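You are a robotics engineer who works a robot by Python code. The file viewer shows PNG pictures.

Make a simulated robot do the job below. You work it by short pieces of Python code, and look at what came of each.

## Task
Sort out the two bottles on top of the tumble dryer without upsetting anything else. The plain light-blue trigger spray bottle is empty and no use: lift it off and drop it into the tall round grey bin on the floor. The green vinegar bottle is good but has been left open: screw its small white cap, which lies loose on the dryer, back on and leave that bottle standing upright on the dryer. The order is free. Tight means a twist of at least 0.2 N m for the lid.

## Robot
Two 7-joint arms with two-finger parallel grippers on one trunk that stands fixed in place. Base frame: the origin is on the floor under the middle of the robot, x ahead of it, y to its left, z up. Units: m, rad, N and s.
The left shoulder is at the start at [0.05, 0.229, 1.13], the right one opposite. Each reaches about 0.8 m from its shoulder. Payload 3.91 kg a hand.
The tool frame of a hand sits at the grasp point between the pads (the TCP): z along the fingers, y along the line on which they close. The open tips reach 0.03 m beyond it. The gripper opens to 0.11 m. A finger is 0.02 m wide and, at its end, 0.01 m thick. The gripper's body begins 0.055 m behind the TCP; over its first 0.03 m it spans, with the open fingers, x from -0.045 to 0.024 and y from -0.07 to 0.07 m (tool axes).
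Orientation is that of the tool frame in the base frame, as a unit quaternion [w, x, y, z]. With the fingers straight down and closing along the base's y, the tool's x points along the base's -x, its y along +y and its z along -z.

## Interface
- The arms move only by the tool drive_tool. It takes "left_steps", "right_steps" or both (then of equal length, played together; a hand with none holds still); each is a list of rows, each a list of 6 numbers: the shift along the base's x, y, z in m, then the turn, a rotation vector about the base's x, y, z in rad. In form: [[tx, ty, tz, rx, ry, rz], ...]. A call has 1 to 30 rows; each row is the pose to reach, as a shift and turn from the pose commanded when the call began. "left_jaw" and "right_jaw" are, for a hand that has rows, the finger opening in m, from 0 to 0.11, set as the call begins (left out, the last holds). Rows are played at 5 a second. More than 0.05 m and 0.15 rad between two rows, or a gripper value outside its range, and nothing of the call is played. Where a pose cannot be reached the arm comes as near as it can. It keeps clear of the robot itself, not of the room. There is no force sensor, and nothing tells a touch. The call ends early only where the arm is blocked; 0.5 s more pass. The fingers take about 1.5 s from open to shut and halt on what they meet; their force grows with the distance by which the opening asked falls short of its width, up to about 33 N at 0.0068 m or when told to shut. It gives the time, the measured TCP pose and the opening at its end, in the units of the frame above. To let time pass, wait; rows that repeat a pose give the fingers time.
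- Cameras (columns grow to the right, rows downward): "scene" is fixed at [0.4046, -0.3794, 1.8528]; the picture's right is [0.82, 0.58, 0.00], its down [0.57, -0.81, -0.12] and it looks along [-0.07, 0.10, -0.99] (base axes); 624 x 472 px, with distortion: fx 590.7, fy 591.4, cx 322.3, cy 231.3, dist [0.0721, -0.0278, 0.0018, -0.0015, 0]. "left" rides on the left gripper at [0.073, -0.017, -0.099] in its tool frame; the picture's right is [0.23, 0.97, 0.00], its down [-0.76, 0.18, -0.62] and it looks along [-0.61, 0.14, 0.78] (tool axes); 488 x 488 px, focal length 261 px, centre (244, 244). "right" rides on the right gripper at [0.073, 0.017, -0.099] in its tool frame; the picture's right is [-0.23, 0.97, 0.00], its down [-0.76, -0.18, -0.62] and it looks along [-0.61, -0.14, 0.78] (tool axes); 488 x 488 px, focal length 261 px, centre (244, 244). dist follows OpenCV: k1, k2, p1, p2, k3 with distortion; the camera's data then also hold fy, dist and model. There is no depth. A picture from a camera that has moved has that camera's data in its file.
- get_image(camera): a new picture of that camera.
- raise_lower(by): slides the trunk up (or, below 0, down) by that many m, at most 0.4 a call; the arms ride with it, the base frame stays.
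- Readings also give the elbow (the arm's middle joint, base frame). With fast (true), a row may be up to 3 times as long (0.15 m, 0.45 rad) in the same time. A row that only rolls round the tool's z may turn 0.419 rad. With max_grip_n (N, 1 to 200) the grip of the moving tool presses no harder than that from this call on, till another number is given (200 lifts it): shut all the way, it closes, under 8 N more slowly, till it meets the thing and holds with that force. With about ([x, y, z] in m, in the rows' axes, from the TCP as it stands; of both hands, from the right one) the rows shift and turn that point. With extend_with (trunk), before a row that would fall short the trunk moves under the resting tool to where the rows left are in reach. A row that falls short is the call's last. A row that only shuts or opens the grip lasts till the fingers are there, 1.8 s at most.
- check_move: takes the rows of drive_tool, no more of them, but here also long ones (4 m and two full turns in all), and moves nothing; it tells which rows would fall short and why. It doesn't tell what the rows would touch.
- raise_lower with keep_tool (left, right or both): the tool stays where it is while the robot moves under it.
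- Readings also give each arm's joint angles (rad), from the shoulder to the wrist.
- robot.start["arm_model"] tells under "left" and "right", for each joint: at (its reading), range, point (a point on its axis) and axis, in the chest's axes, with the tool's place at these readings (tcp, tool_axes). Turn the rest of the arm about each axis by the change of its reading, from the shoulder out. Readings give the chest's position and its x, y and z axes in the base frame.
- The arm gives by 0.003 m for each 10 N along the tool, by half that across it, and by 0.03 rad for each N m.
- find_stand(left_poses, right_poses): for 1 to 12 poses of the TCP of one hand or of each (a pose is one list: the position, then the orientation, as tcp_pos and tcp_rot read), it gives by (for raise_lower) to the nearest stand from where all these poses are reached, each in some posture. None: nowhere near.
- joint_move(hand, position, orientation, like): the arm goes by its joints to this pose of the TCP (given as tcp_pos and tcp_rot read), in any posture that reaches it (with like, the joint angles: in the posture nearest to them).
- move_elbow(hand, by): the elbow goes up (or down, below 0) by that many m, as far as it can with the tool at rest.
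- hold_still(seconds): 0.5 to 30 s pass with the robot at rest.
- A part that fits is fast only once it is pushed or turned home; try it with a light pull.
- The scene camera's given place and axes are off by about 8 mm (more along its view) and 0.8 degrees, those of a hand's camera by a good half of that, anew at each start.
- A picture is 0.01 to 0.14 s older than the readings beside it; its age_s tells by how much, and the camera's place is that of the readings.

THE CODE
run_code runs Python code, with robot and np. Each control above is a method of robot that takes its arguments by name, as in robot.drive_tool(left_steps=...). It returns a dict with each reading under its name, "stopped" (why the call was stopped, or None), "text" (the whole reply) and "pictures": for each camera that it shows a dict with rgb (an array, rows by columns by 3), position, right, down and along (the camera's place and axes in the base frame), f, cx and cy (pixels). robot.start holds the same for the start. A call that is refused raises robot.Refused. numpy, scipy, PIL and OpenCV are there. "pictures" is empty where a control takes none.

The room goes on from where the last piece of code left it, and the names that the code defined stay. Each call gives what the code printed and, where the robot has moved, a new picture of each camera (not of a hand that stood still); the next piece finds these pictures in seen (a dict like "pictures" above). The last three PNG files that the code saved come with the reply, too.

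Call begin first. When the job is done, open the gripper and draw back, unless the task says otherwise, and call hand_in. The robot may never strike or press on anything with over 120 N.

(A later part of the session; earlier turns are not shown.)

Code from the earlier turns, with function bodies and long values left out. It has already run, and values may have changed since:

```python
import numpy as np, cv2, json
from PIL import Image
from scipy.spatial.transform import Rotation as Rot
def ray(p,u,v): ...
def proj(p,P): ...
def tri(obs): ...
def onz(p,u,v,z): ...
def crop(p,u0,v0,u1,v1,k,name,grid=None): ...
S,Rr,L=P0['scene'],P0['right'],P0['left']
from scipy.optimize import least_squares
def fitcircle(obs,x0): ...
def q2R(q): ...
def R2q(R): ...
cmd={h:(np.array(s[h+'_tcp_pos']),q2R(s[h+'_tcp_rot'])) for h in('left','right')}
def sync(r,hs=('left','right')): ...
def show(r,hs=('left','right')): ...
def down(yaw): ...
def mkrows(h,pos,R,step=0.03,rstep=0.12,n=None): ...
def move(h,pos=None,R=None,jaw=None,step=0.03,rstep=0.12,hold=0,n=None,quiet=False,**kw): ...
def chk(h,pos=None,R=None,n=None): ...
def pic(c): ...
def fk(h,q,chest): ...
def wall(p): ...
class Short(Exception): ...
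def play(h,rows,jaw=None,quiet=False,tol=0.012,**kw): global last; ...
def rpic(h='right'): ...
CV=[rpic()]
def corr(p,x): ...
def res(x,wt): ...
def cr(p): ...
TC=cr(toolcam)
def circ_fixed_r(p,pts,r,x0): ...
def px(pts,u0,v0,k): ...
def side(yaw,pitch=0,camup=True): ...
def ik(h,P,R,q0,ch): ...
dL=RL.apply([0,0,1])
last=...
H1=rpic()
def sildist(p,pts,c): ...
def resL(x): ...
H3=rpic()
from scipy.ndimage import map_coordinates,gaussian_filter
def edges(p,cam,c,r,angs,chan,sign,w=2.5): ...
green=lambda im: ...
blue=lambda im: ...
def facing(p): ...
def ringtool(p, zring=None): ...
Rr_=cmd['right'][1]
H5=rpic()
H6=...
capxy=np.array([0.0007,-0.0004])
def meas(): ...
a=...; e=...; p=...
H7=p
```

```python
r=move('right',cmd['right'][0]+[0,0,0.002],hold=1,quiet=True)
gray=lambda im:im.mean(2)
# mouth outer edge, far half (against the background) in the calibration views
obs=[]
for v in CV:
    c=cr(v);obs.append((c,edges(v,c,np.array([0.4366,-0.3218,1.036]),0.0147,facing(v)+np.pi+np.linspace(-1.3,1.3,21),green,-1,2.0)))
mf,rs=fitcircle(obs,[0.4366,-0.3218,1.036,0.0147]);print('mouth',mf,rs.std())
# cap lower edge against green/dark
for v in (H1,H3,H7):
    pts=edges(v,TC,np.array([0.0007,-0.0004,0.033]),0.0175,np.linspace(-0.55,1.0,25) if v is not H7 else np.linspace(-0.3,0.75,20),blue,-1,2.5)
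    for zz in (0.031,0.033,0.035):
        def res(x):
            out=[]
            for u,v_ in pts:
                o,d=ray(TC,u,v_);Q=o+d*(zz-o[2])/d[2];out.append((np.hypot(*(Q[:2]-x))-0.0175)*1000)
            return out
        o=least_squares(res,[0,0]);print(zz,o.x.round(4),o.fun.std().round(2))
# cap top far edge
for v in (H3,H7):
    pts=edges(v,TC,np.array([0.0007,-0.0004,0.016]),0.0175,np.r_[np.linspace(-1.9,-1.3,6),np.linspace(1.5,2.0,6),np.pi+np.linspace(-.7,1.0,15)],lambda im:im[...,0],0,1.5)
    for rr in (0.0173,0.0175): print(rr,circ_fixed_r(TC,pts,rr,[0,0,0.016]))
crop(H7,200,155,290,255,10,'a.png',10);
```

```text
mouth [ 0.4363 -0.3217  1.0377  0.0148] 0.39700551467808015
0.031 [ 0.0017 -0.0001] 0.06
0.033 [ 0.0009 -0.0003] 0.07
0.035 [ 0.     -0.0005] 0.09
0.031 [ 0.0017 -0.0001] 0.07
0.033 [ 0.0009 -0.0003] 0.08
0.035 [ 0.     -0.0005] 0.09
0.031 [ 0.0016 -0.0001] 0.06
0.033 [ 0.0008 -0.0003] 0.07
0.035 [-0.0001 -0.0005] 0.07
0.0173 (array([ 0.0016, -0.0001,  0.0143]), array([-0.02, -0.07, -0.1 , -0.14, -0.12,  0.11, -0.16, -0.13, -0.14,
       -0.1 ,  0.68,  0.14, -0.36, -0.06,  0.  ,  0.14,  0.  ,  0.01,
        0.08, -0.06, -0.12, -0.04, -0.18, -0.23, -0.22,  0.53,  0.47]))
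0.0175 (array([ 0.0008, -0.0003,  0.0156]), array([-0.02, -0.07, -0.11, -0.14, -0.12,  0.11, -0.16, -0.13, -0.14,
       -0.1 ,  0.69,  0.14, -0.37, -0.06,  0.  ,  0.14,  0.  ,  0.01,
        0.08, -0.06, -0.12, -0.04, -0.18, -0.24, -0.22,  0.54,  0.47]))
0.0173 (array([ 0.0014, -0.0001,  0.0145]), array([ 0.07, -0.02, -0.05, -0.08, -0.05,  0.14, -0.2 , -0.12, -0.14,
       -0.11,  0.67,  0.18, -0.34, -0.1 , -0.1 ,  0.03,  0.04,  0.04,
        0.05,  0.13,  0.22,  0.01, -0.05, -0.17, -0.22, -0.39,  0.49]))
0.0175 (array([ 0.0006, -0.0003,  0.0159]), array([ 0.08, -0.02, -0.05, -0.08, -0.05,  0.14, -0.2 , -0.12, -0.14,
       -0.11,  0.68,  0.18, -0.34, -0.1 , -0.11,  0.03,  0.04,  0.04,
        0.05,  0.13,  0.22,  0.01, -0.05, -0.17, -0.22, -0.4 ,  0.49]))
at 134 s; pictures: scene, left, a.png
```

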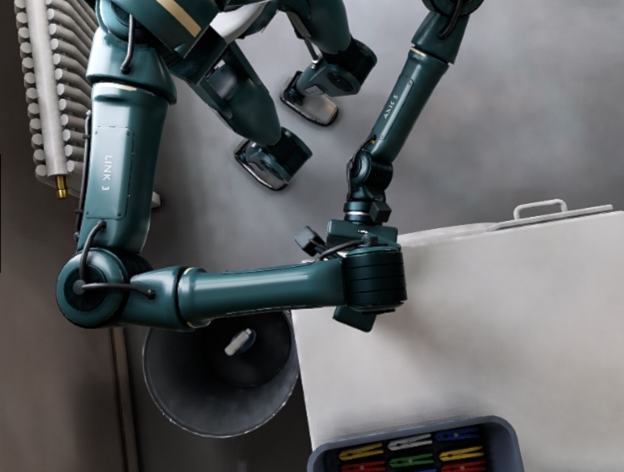

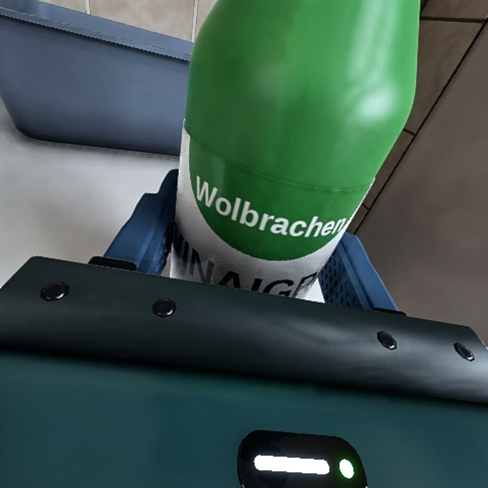

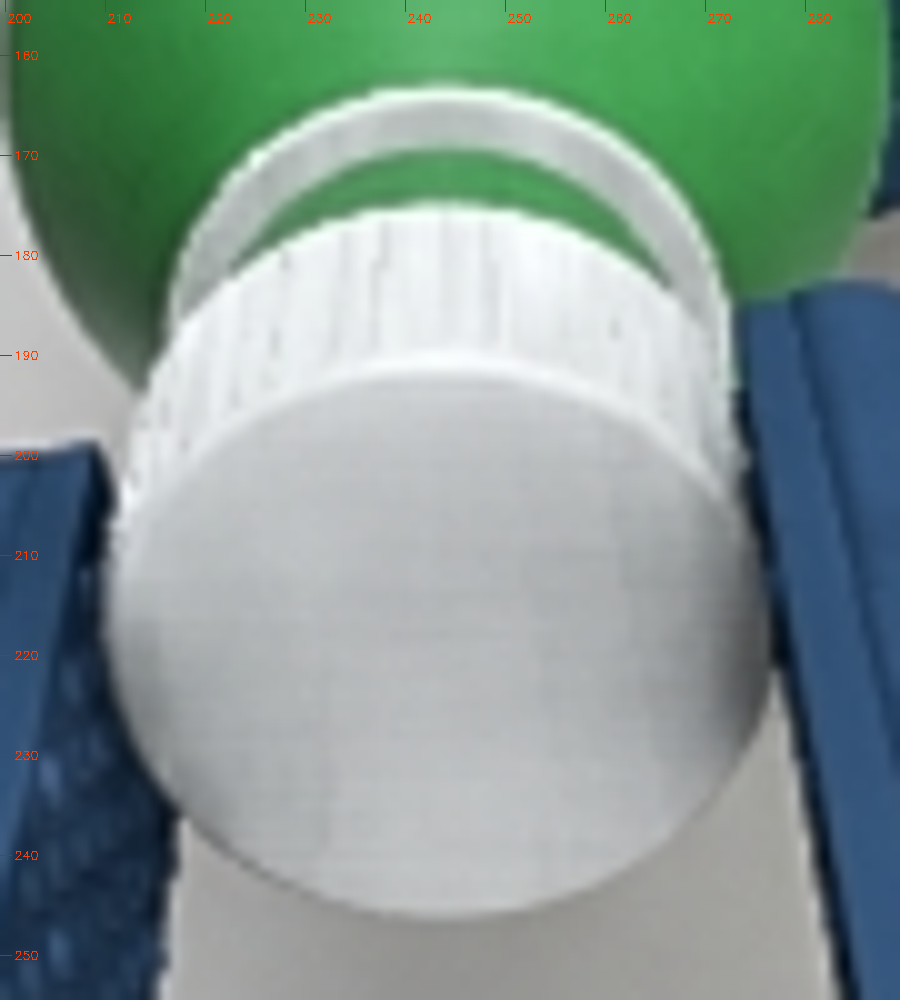

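```python
capxy=np.array([0.0016,-0.0001])
r=move('right',cmd['right'][0]+[0,0,0.0035]+cmd['right'][1].apply([-0.0012,0,0]),hold=1,quiet=True)
for i in range(6):
    p,e,a=meas()
    if np.linalg.norm(e)<0.0004:break
    r=move('right',cmd['right'][0]+cmd['right'][1].apply([e[0]*.6,e[1]*.6,0]),hold=1,quiet=True)
for dz in (-0.003,-0.002):
    r=move('right',cmd['right'][0]+[0,0,dz],hold=1,quiet=True)
    p,e,a=meas()
H8=p
crop(H8,185,110,305,260,7,'a.png',20);
```

```text
ring [ 0.002  -0.      0.0521] [ 0.0017 -0.0001  0.0531] e [0.0002 0.    ] tcp [ 0.4378 -0.322   1.0704] cmd [ 0.4375 -0.3218  1.069 ] w 0.0344
ring [ 0.0013 -0.001   0.0512] [ 0.001  -0.0011  0.052 ] e [-0.0005 -0.001 ] tcp [ 0.437  -0.3198  1.0695] cmd [ 0.4375 -0.3218  1.066 ] w 0.0344
ring [ 0.0019 -0.0001  0.0481] [ 0.0016 -0.0002  0.0491] e [ 0.0001 -0.0001] tcp [ 0.4379 -0.3218  1.0664] cmd [ 0.4375 -0.3218  1.064 ] w 0.0344
at 137 s; pictures: scene, left, a.png
```

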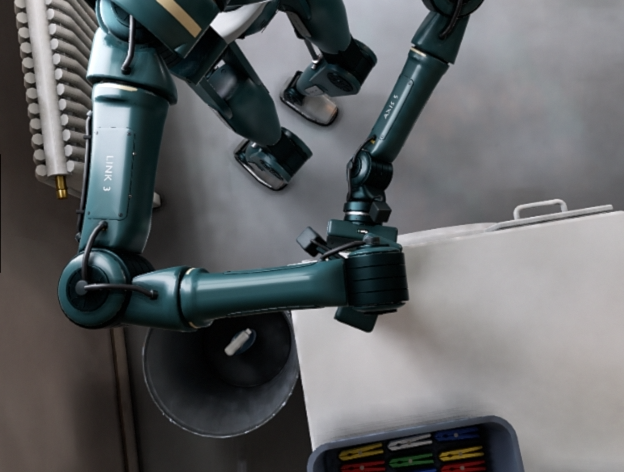

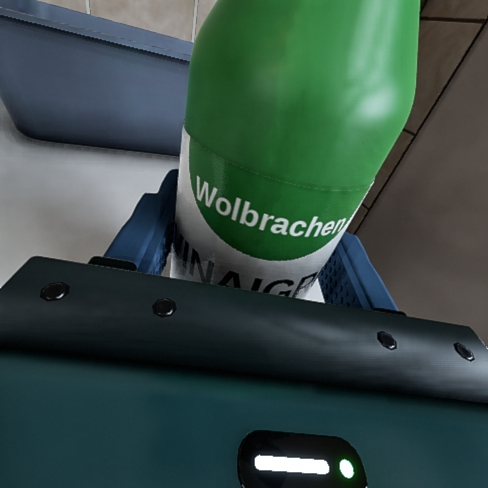

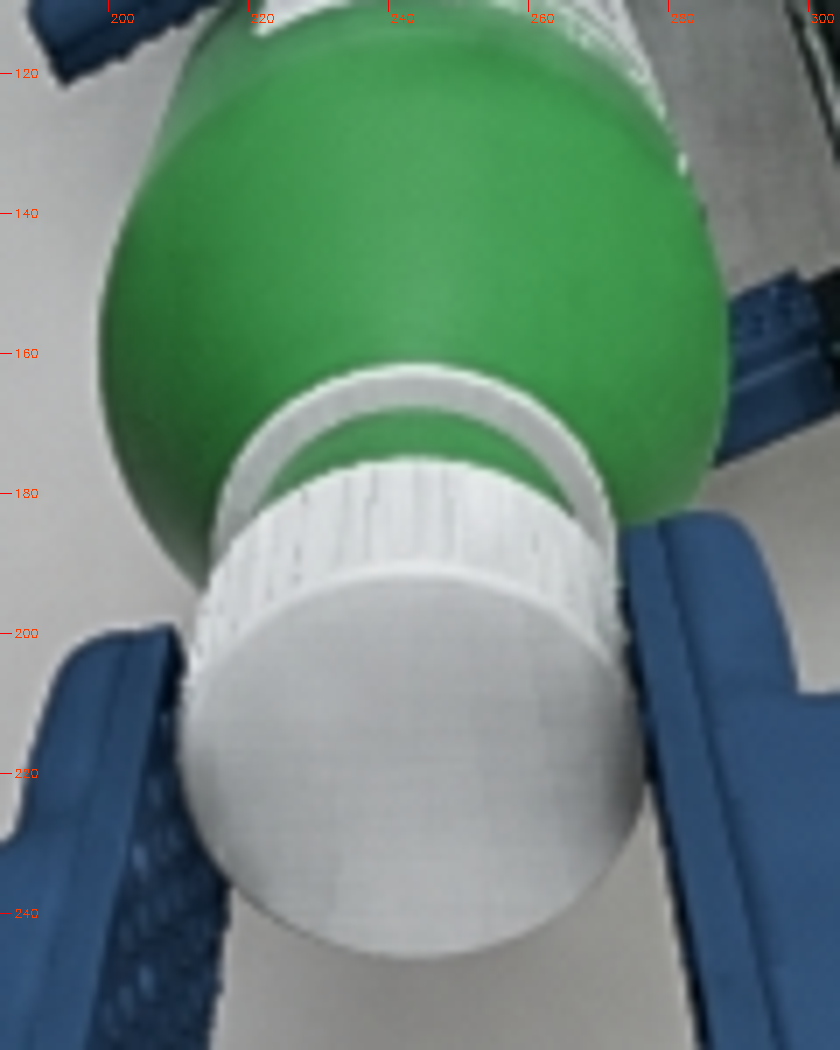

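```python
for i in range(5):
    r=move('right',cmd['right'][0]+[0,0,-0.0025],hold=1,quiet=True)
    p,e,a=meas()
    if p['tp'][2]-cmd['right'][0][2]>0.0042: break
H9=p
crop(H9,185,110,305,260,7,'a.png',20);
```

```text
ring [ 0.0024 -0.0002  0.0446] [ 0.0017 -0.0004  0.0464] e [ 0.0004 -0.0002] tcp [ 0.4395 -0.3205  1.0629] cmd [ 0.4375 -0.3218  1.0615] w 0.0344
ring [ 0.0021 -0.0003  0.0425] [ 0.0016 -0.0005  0.0441] e [ 0.0002 -0.0003] tcp [ 0.4379 -0.3208  1.0608] cmd [ 0.4375 -0.3218  1.059 ] w 0.0344
ring [ 0.002  -0.0002  0.0397] [ 0.0019 -0.0003  0.04  ] e [ 0.0003 -0.0002] tcp [ 0.4375 -0.3205  1.058 ] cmd [ 0.4375 -0.3218  1.0565] w 0.0344
ring [ 0.0014 -0.0003  0.0391] [ 0.0016 -0.0002  0.0387] e [-0.0001 -0.0002] tcp [ 0.437  -0.3214  1.0574] cmd [ 0.4375 -0.3218  1.054 ] w 0.0344
ring [ 0.0015 -0.0003  0.039 ] [ 0.0017 -0.0002  0.0383] e [-0.     -0.0002] tcp [ 0.4369 -0.3215  1.0573] cmd [ 0.4375 -0.3218  1.0515] w 0.0344
at 143 s; pictures: scene, right, left, a.png
```

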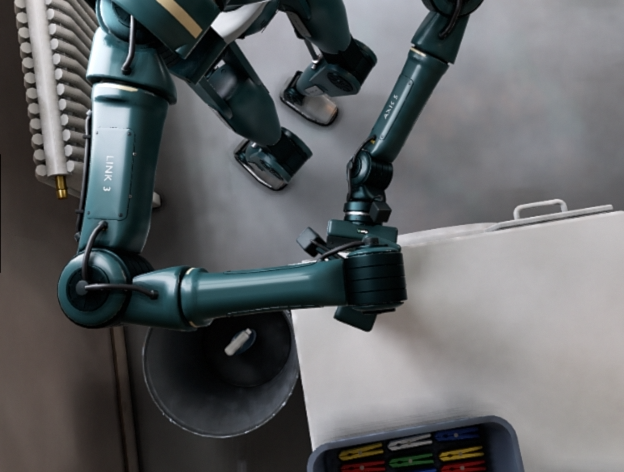

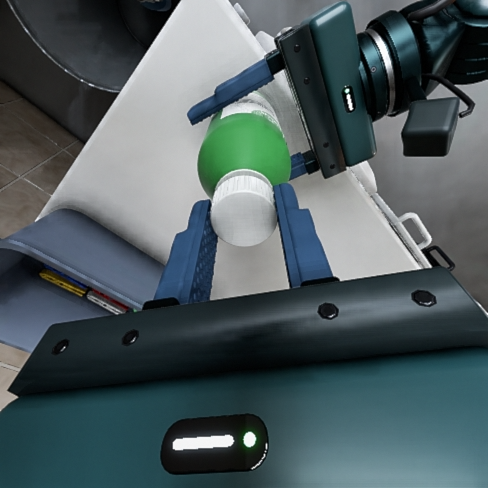

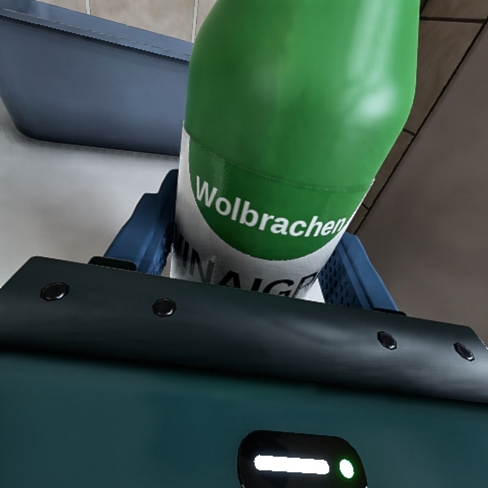

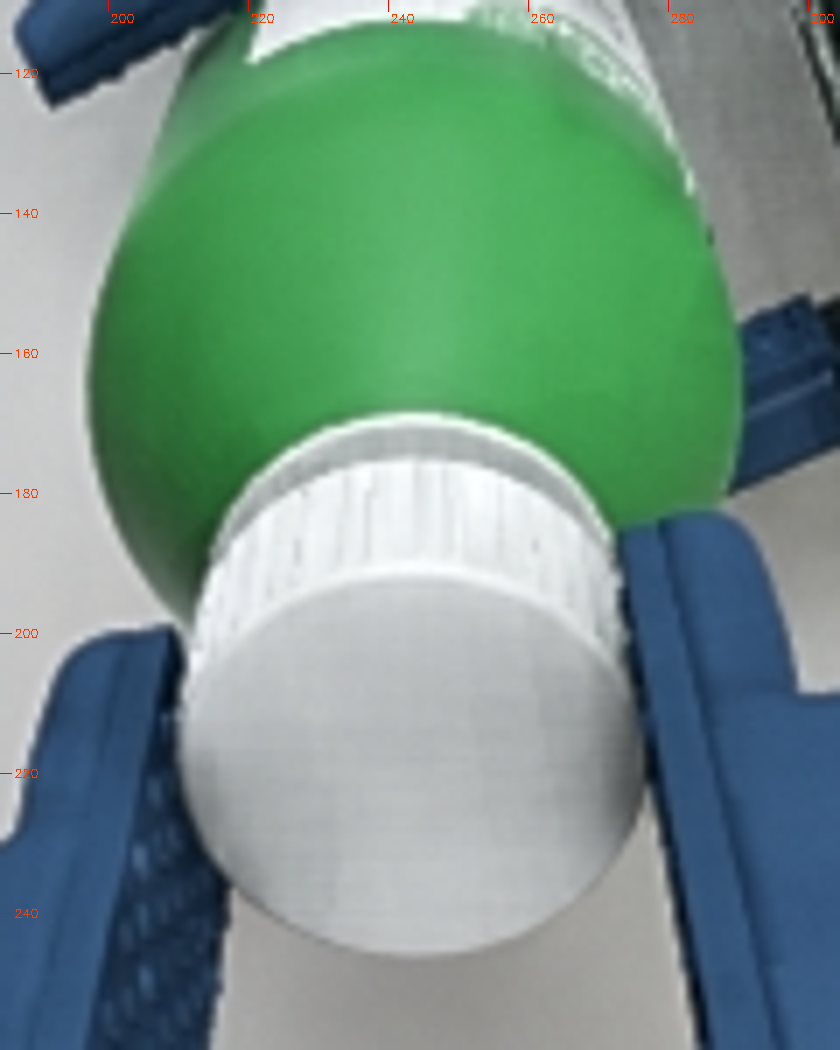

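```python
r=move('right',cmd['right'][0]+[0,0,0.002],hold=1,quiet=True)
axis=cmd['right'][0]+cmd['right'][1].apply([capxy[0],capxy[1],0]); print(axis)
axis[:2]=[0.4362,-0.3221]
def turn(ang,dz=0,per=0.1):
    p0,R0=cmd['right'];n=int(np.ceil(abs(ang)/per));rows=[]
    for i in range(1,n+1):
        a=ang*i/n;R=Rot.from_rotvec([0,0,a])*R0
        P=np.r_[axis[:2],p0[2]+dz*i/n]-R.apply([capxy[0],capxy[1],0])
        rows.append(list(map(float,np.r_[P-p0,0,0,a])))
    return play('right',rows+[rows[-1]],quiet=True)
def ribs(p):
    g=p['rgb'].astype(float).mean(2);A=np.radians(np.arange(-40,65,0.5));rows=[]
    for z in np.linspace(0.018,0.028,11):
        uv=proj(TC,np.stack([capxy[0]+0.0173*np.cos(A),capxy[1]+0.0173*np.sin(A),0*A+z],1))
        rows.append(map_coordinates(g,[uv[:,1],uv[:,0]],order=3))
    v=np.mean(rows,0);return v-gaussian_filter(v,12)
def labelshift(a,b):
    A=a['rgb'][170:260,200:330].astype(np.float32).mean(2);Bm=b['rgb'][170:260,200:330].astype(np.float32).mean(2)
    return np.round(cv2.phaseCorrelate(A,Bm,cv2.createHanningWindow(A.shape[::-1],cv2.CV_32F))[0],1)
Lref=pic('left');LOG=[]
def log(tag):
    p=rpic();l=pic('left');e=(p['tR']*cmd['right'][1].inv()).as_rotvec()
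    LOG.append(p)
    print(tag,'z',p['tp'][2],'cmdz',cmd['right'][0][2].round(4),'xy',(p['tp']-cmd['right'][0])[:2].round(4),'rot err',e.round(3),'w',p['w'],'q7',last['right_joint angles'][6],'label',labelshift(Lref,l),'ring',ringtool(p)[1])
    return p
log(0);tot=0
for i in range(4):
    turn(-np.pi/4,-0.0004);tot+=45;log(tot)
Image.fromarray(np.hstack([crop(v,200,155,290,255,4,'a.png') for v in LOG])).save('a.png')
```

```text
[ 0.43596993 -0.32226906  1.0535    ]
0 z 1.0573 cmdz 1.0535 xy [-0.0007  0.0003] rot err [ 0.002  0.    -0.009] w 0.0344 q7 -2.679 label [ 0.5 -0. ] ring [ 0.0021 -0.0001  0.0373]
45 z 1.0574 cmdz 1.0531 xy [ 0.0007 -0.0006] rot err [ 0.002 -0.001 -0.007] w 0.0344 q7 -1.908 label [ 0.5 -0. ] ring [ 0.0011 -0.0003  0.0394]
90 z 1.0555 cmdz 1.0527 xy [-0.0002  0.    ] rot err [ 0.     0.    -0.002] w 0.0344 q7 -1.122 label [ 0.6 -0. ] ring [ 0.0015 -0.0002  0.038 ]
135 z 1.0551 cmdz 1.0523 xy [-0.0007 -0.0004] rot err [ 0.    -0.004 -0.003] w 0.0344 q7 -0.332 label [ 0.5 -0. ] ring [0.0032 0.0007 0.0327]
180 z 1.0562 cmdz 1.0519 xy [0.0007 0.001 ] rot err [-0.003 -0.004 -0.001] w 0.0344 q7 0.459 label [ 0.5 -0. ] ring [ 0.0009 -0.0003  0.0385]
at 154 s; pictures: scene, right, left, a.png
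```

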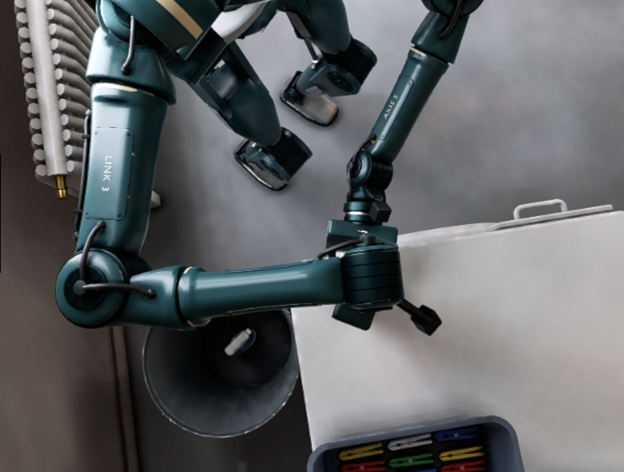

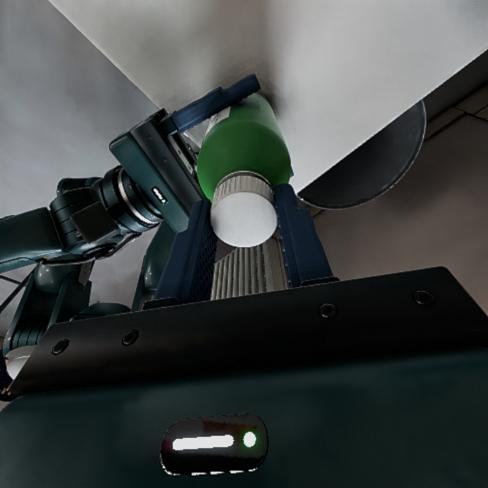

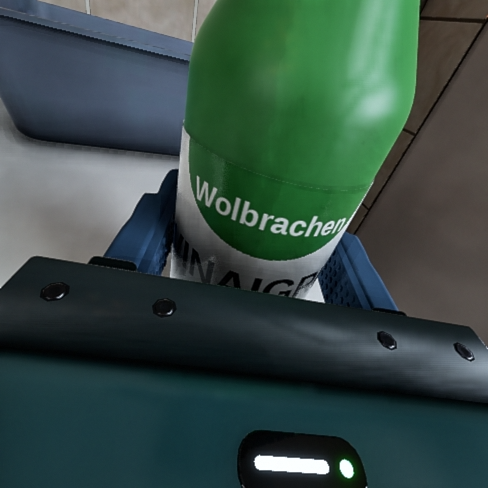

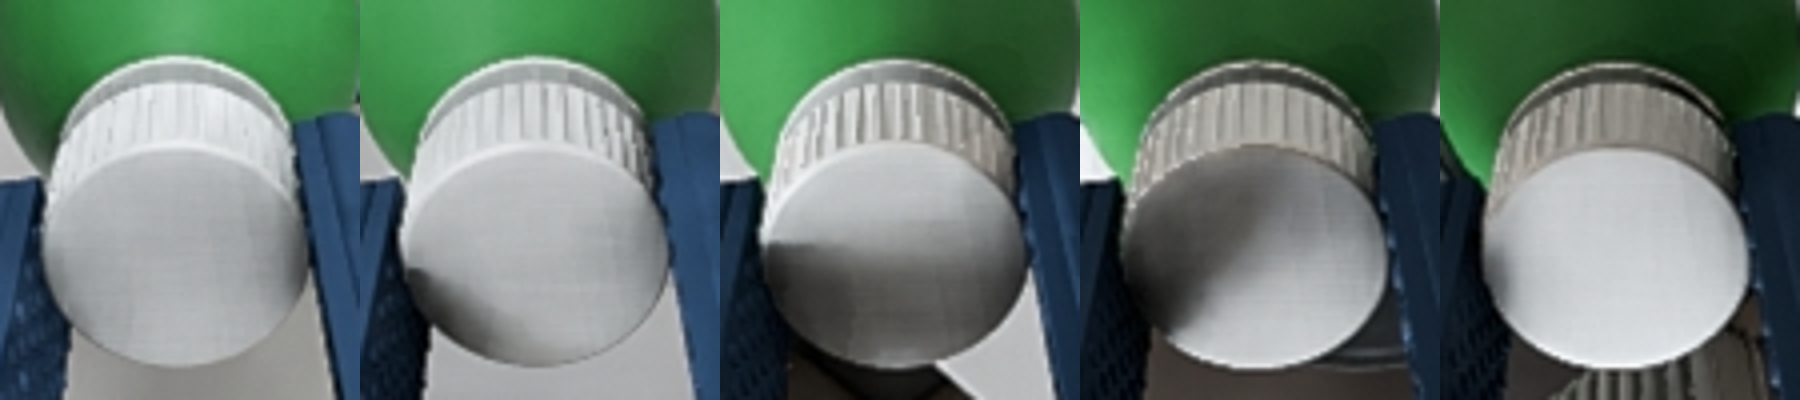

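```python
for i in range(6):
    turn(-np.radians(22),-0.0002);tot+=22;p=log(tot)
    if (p['tR']*cmd['right'][1].inv()).as_rotvec()[2]>0.02: break
Image.fromarray(np.hstack([crop(v,205,160,285,215,4,'a.png') for v in LOG[-6:]])).save('a.png')
```

```text
202 z 1.054 cmdz 1.0517 xy [-0.0004  0.0006] rot err [-0.002 -0.006 -0.004] w 0.0344 q7 0.846 label [0.5 0. ] ring [ 0.0007 -0.0004  0.0387]
224 z 1.0555 cmdz 1.0515 xy [0.0007 0.0002] rot err [-0.007 -0.004 -0.005] w 0.0344 q7 1.234 label [0.5 0. ] ring [ 0.0007 -0.0004  0.0383]
246 z 1.0552 cmdz 1.0513 xy [0.0004 0.    ] rot err [-0.006  0.001 -0.003] w 0.0344 q7 1.616 label [ 0.5 -0. ] ring [ 0.0006 -0.0005  0.0385]
268 z 1.0555 cmdz 1.0511 xy [0.0005 0.0004] rot err [-0.004  0.005  0.007] w 0.0345 q7 1.986 label [0.5 0. ] ring [ 0.0006 -0.0005  0.0383]
290 z 1.054 cmdz 1.0509 xy [ 0.0003 -0.0011] rot err [-0.001  0.004  0.004] w 0.0346 q7 2.365 label [-0.5  1.3] ring [-0.0035 -0.0006  0.0401]
312 z 1.0535 cmdz 1.0507 xy [-0.      0.0009] rot err [-0.008  0.005  0.008] w 0.035 q7 2.756 label [-0.6  1.3] ring [-0.0014 -0.0005  0.0377]
at 164 s; pictures: scene, right, left, a.png
```

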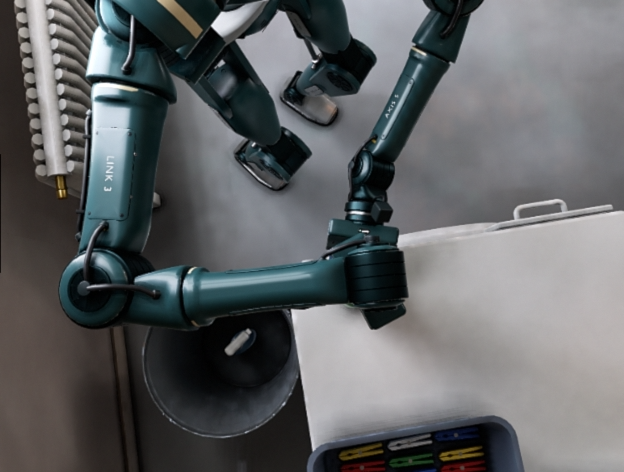

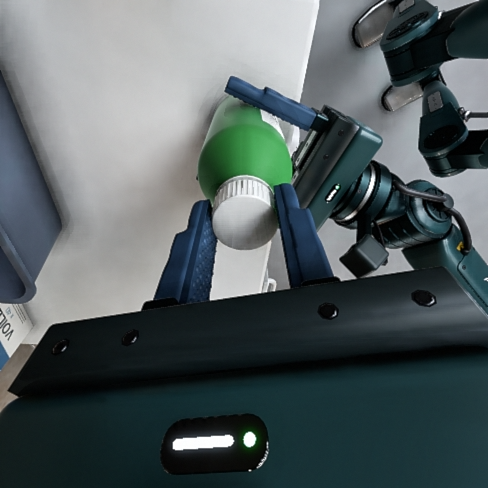

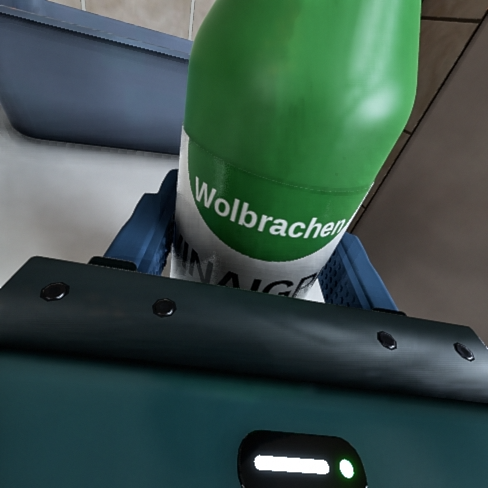

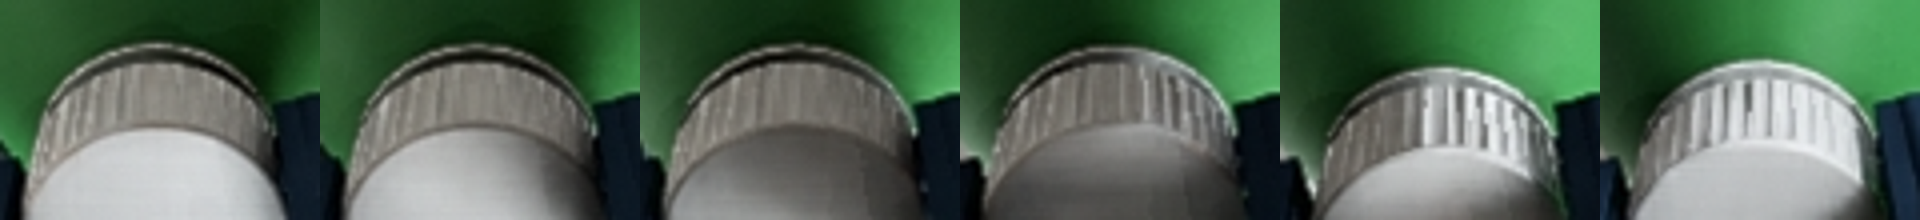

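```python
r=move('right',cmd['right'][0]+[0,0,0.002],hold=1,quiet=True)
r=move('right',jaw=0.055,hold=2)
capxy=np.array([0.0,0.0])
r=move('right',[0.4364,-0.322,1.0545],None,hold=1)
T0=rpic()
r=move('right',None,Rot.from_rotvec([0,0,np.radians(140)])*cmd['right'][1],rstep=0.14)
T1=rpic()
r=move('right',None,Rot.from_rotvec([0,0,np.radians(110)])*cmd['right'][1],rstep=0.14,hold=1)
T2=rpic()
Image.fromarray(np.hstack([crop(v,195,150,295,260,6,'a.png',20) for v in (T0,T1,T2)])).save('a.png')
```

```text
t 165.3 stopped: None
  right [0.4368, -0.3205, 1.0537] err [-0.      0.0001  0.001 ] [-0.002  0.003 -0.004] w 0.055 q [1.445, 1.115, -1.278, 1.845, -1.574, 1.763, 2.768] elb [0.2031, -0.5003, 1.189]
t 166.0 stopped: None
  right [0.4379, -0.3212, 1.0564] err [0.0015 0.0008 0.0019] [-0.002  0.003 -0.004] w 0.055 q [1.447, 1.119, -1.276, 1.845, -1.573, 1.766, 2.765] elb [0.2021, -0.5013, 1.1873]
t 170.5 stopped: None
  right [0.4369, -0.322, 1.0559] err [0.0005 0.     0.0014] [-0.006 -0.001 -0.001] w 0.055 q [1.454, 1.121, -1.272, 1.847, -1.573, 1.77, 0.318] elb [0.2016, -0.4976, 1.1881]
t 174.3 stopped: None
  right [0.4369, -0.3217, 1.0562] err [0.0005 0.0003 0.0017] [ 0.002 -0.005 -0.001] w 0.055 q [1.449, 1.124, -1.267, 1.847, -1.569, 1.765, -1.604] elb [0.1998, -0.5002, 1.1849]
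at 175 s; pictures: scene, right, left, a.png
```

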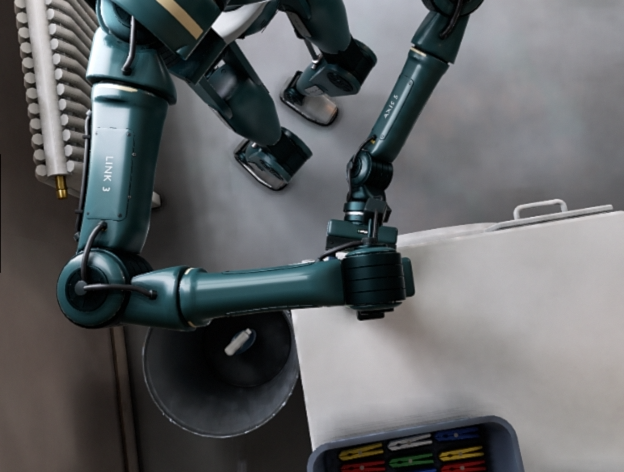

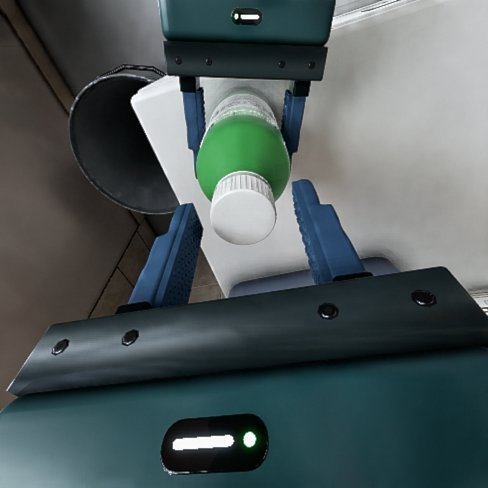

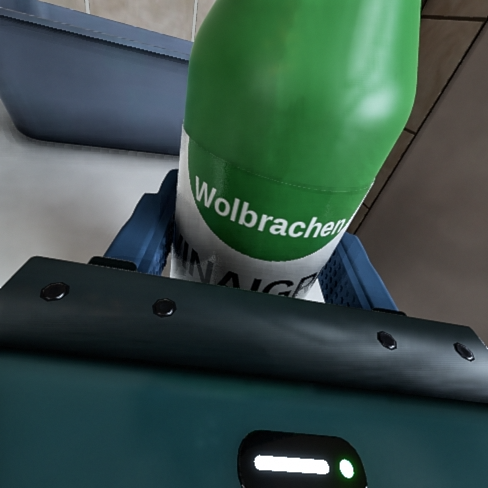

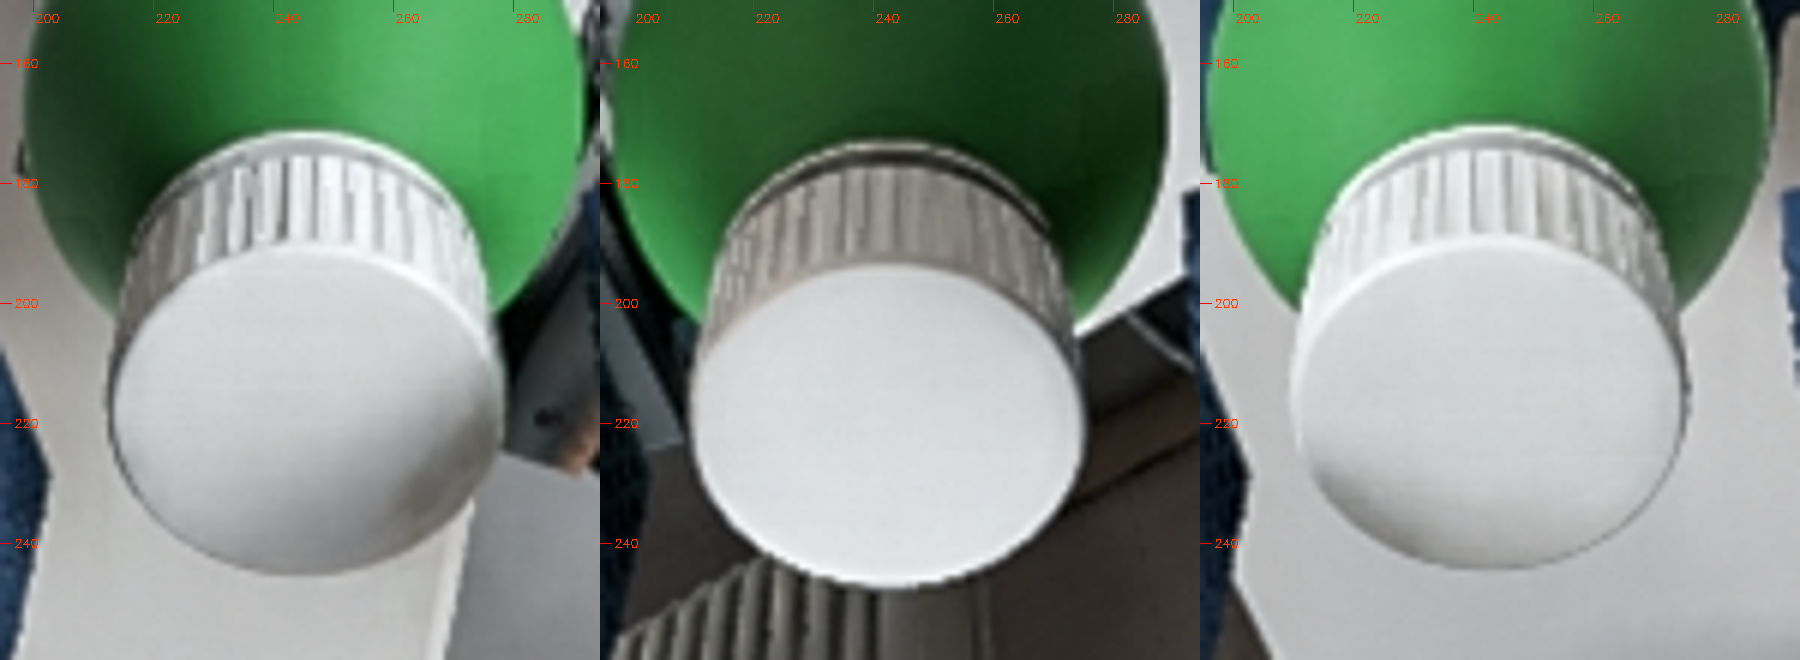

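```python
r=move('right',cmd['right'][0]+cmd['right'][1].apply([0.0008,-0.0002,0])+[0,0,-0.001],hold=1,jaw=0.042,quiet=True)
axis[:2]=cmd['right'][0][:2]
def lag(): 
    r=robot.hold_still(seconds=0.5)
    return (q2R(r['right_tcp_rot'])*cmd['right'][1].inv()).as_rotvec()[2].round(4),r['right_joint angles'][6],r['right_grip_width'],(q2R(r['left_tcp_rot'])*cmd['left'][1].inv()).as_rotvec()[2].round(4)
for i in range(4):
    turn(-np.radians(2));print('free',lag())
r=move('right',jaw=0.0,hold=3,max_grip_n=24)
robot.hold_still(seconds=1.5)
G=[rpic()];Lref=pic('left');print('gripped',lag())
for i in range(7):
    turn(-np.radians(2));print(2*(i+1),lag(),labelshift(Lref,pic('left')));G.append(pic('right'))
Image.fromarray(np.vstack([crop(v,205,165,285,195,8,'a.png') for v in G[::2]+G[-1:]])).save('a.png')
```

```text
free (np.float64(-0.0068), -1.562, 0.0421, np.float64(0.0003))
free (np.float64(-0.0032), -1.532, 0.0421, np.float64(0.0015))
free (np.float64(-0.0041), -1.497, 0.0421, np.float64(0.001))
free (np.float64(-0.0032), -1.463, 0.0421, np.float64(0.001))
t 181.1 stopped: None
  right [0.4353, -0.3215, 1.0539] err [-0.0004  0.0001  0.0004] [ 0.003 -0.004 -0.003] w 0.0346 q [1.442, 1.127, -1.264, 1.852, -1.573, 1.761, -1.463] elb [0.1998, -0.5005, 1.1872]
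gripped (np.float64(-0.0032), -1.463, 0.0346, np.float64(-0.0002))
2 (np.float64(0.0121), -1.442, 0.0346, np.float64(-0.0143)) [ 0.5 -0. ]
4 (np.float64(0.0148), -1.415, 0.0349, np.float64(-0.0186)) [ 0.5 -0.5]
6 (np.float64(0.0174), -1.381, 0.0349, np.float64(-0.0155)) [ 0.5 -0.5]
8 (np.float64(0.0156), -1.342, 0.0348, np.float64(-0.0174)) [ 0.5 -0.4]
10 (np.float64(0.0173), -1.309, 0.0346, np.float64(-0.015)) [ 0.4 -0.2]
12 (np.float64(0.0161), -1.272, 0.0345, np.float64(-0.013)) [0.2 0.2]
14 (np.float64(0.0133), -1.234, 0.0344, np.float64(-0.0174)) [-1.2  1.8]
at 191 s; pictures: scene, right, left, a.png
```

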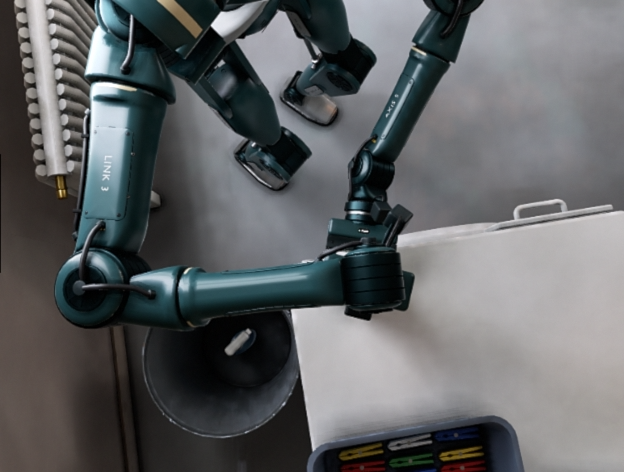

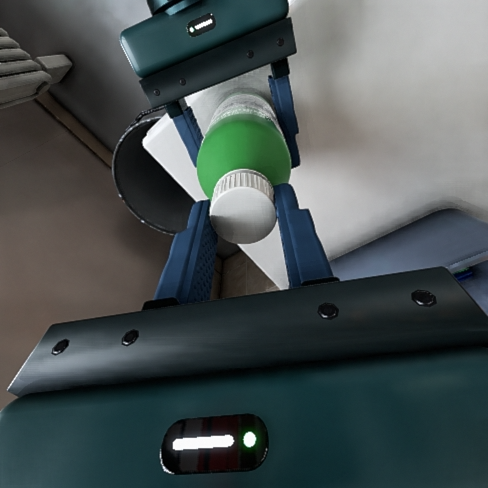

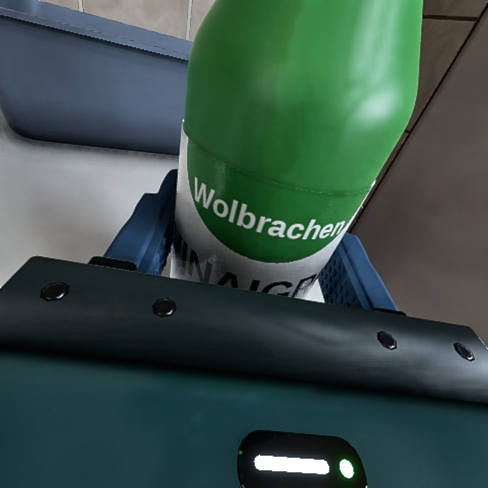

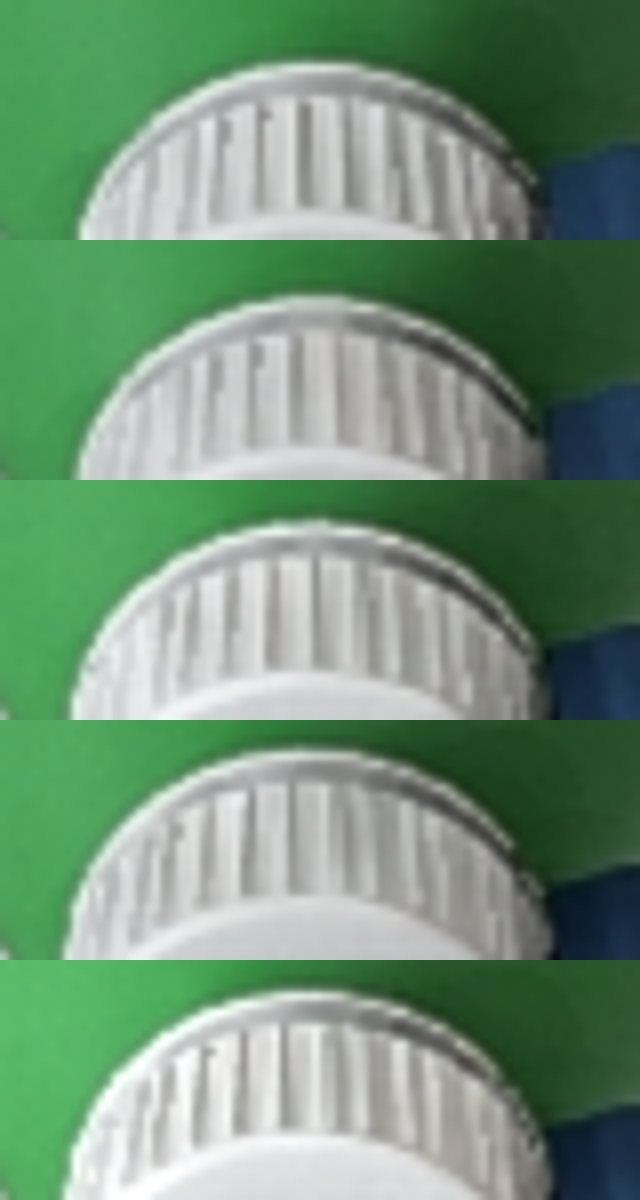

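```python
r=move('right',jaw=0.07,hold=3)
r=move('right',cmd['right'][0]+[0,0,0.09],step=0.015)
A1=rpic()
r=move('left',jaw=0.073,hold=3)
r=move('left',jaw=0.11,hold=3)
r=move('left',cmd['left'][0]-0.12*dL,step=0.015)
r=move('left',cmd['left'][0]-0.02*dL+[0,0,0.08],step=0.02)
A2=rpic();LF=rpic('left')
crop(LF,170,40,350,300,4,'a.png',20);
Image.fromarray(np.hstack([crop(v,190,70,300,200,5,'b.png',20) for v in (A1,A2)])).save('b.png')
```

```text
t 192.3 stopped: None
  right [0.4356, -0.3218, 1.0554] err [-0.0001 -0.0002  0.0019] [ 0.004 -0.001 -0.006] w 0.0695 q [1.45, 1.124, -1.283, 1.848, -1.569, 1.754, -1.216] elb [0.2011, -0.5034, 1.1891]
t 194.2 stopped: None
  right [0.4364, -0.3216, 1.1449] err [ 0.0007 -0.      0.0014] [ 0.003  0.001 -0.006] w 0.0695 q [1.714, 1.068, -1.314, 1.754, -1.421, 1.93, -1.21] elb [0.2123, -0.4906, 1.2282]
t 195.8 stopped: None
  left [0.4364, -0.3233, 0.9169] err [ 0.0003 -0.0024 -0.0001] [0.004 0.001 0.004] w 0.0734 q [1.059, -0.339, -1.976, 0.944, -1.124, -0.564, -0.656] elb [0.299, 0.1064, 1.0498]
t 197.4 stopped: None
  left [0.4364, -0.3233, 0.9169] err [ 0.0003 -0.0024 -0.0001] [0.004 0.001 0.004] w 0.1098 q [1.059, -0.339, -1.976, 0.944, -1.124, -0.564, -0.656] elb [0.299, 0.1064, 1.0498]
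t 199.6 stopped: None
  left [0.3799, -0.2144, 0.9155] err [ 0.0001  0.0006 -0.0015] [0.004 0.001 0.004] w 0.1098 q [1.087, 0.037, -2.016, 1.56, -0.993, -0.766, -0.96] elb [0.3236, 0.2212, 1.0449]
t 201.1 stopped: None
  left [0.3723, -0.1986, 0.9946] err [ 0.0019 -0.0013 -0.0024] [0.007 0.001 0.007] w 0.1098 q [1.269, 0.112, -1.974, 1.836, -0.728, -0.824, -1.136] elb [0.3441, 0.2447, 1.0969]
at 202 s; pictures: scene, right, left, a.png, b.png
```

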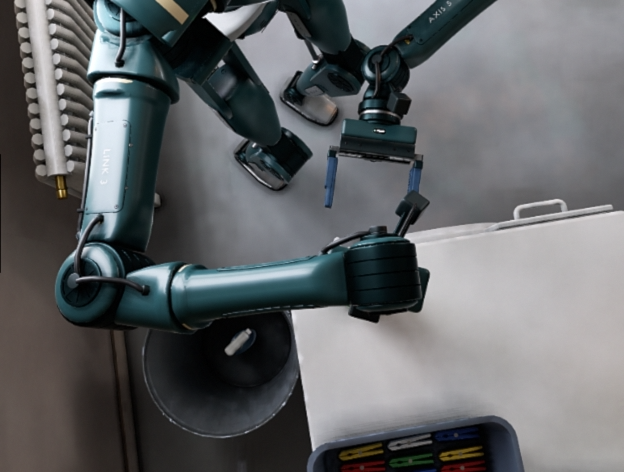

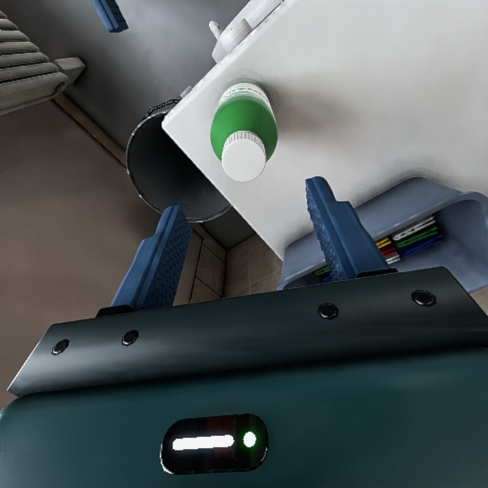

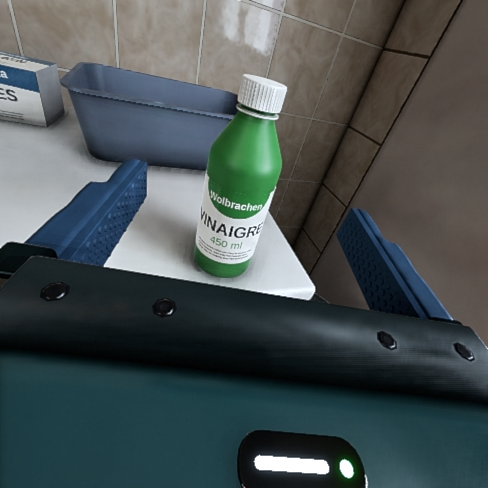

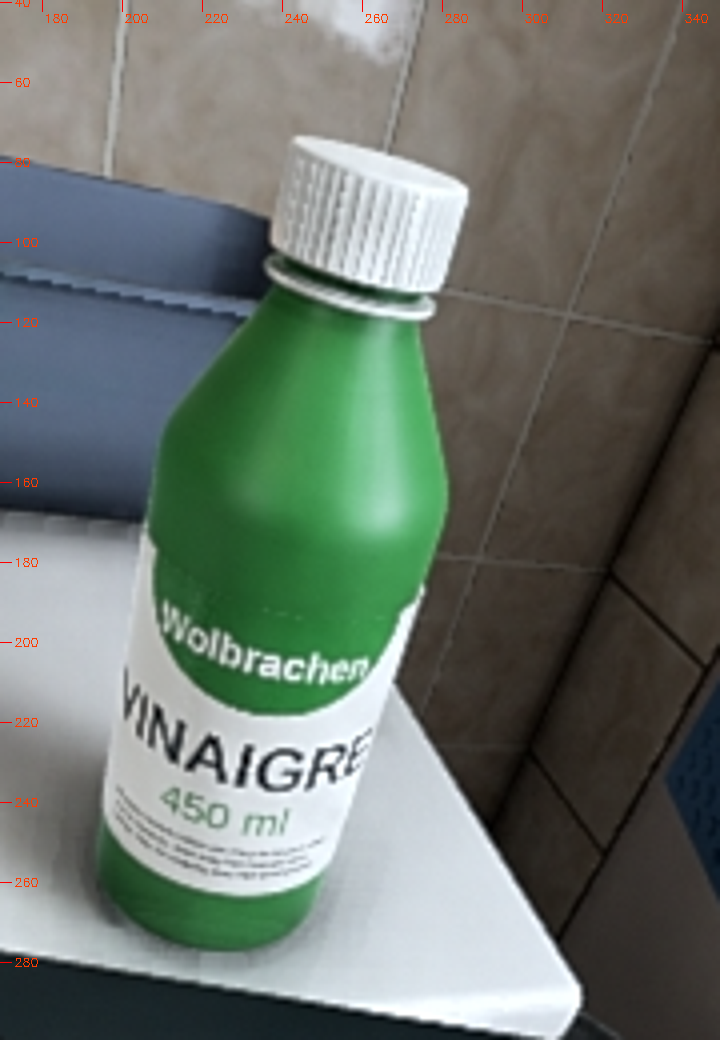

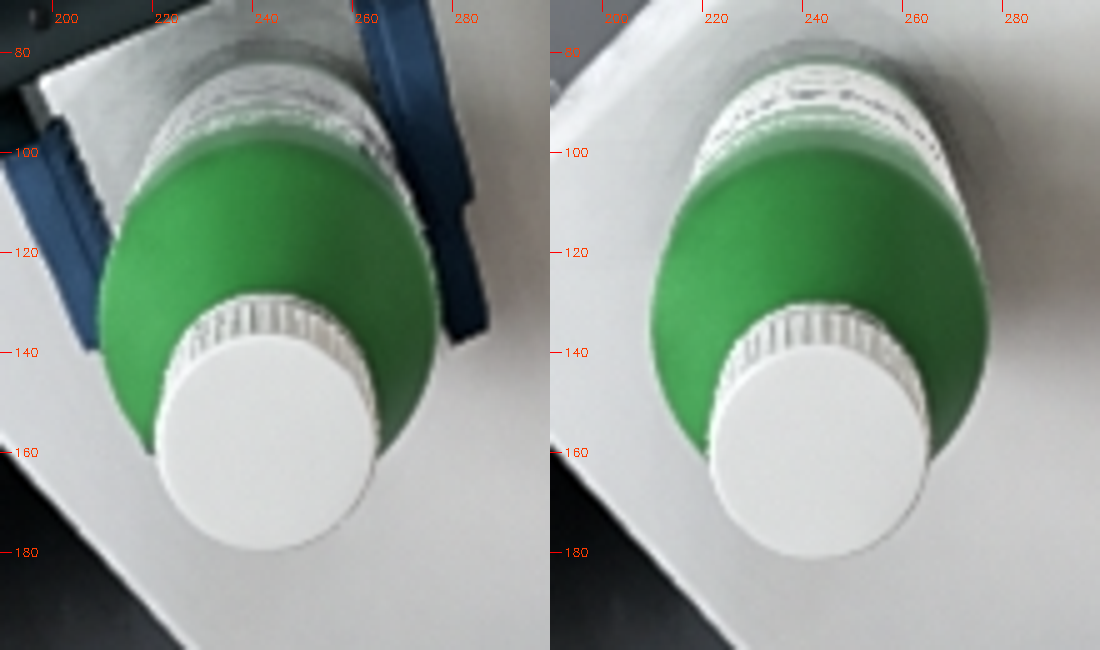

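```python
r=move('left',[0.36,-0.05,1.06],step=0.03)
r=move('right',[0.40,-0.42,1.17],None,jaw=0.11,step=0.025)
r=move('right',[0.34,-0.55,1.12],None,step=0.025)
r=robot.hold_still(seconds=2)
SF=pic('scene')
Image.fromarray(np.hstack([crop(v,120,180,624,472,2,'a.png') for v in (S,SF)])).save('a.png')
```

```text
t 203.7 stopped: None
  left [0.3588, -0.0514, 1.06] err [-0.0012 -0.0014  0.    ] [ 0.006  0.001 -0.   ] w 0.1098 q [1.44, 0.635, -2.016, 2.309, -0.787, -0.737, -1.122] elb [0.3081, 0.3969, 1.1567]
t 205.1 stopped: None
  right [0.4001, -0.4191, 1.1747] err [0.0001 0.0009 0.0047] [ 0.006  0.001 -0.006] w 0.1096 q [1.861, 1.295, -1.395, 1.707, -1.414, 2.005, -1.477] elb [0.1489, -0.5234, 1.2346]
t 207.0 stopped: None
  right [0.3389, -0.551, 1.1218] err [-0.0011 -0.001   0.0018] [ 0.006  0.001 -0.006] w 0.1096 q [1.756, 1.607, -1.398, 1.634, -1.548, 1.929, -1.901] elb [0.0586, -0.54, 1.2076]
at 209 s; pictures: scene, right, left
```

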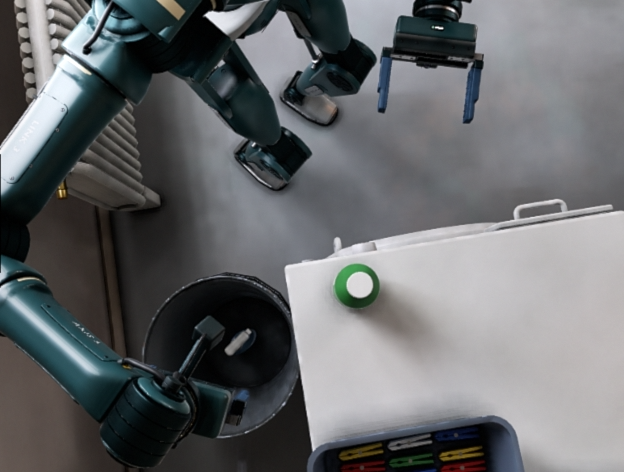

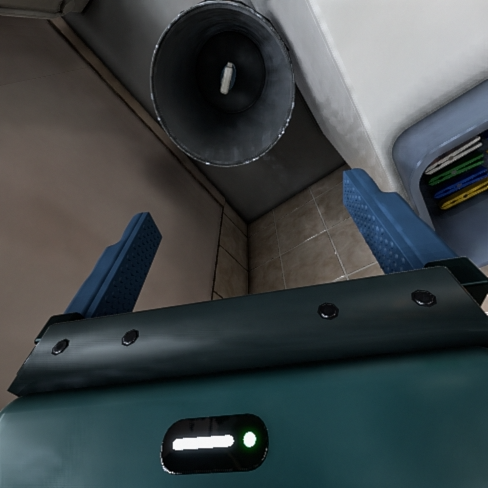

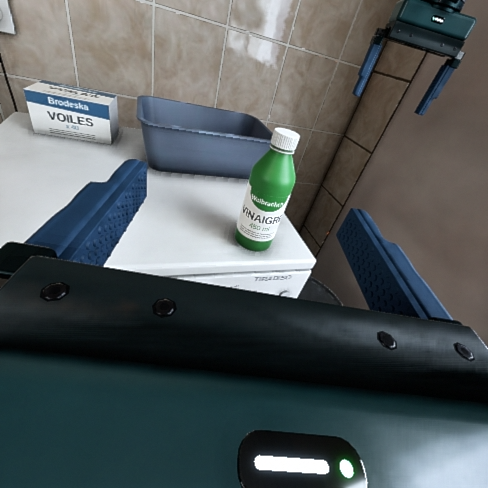

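Request:
hand_in()

```text
Handed in.
```

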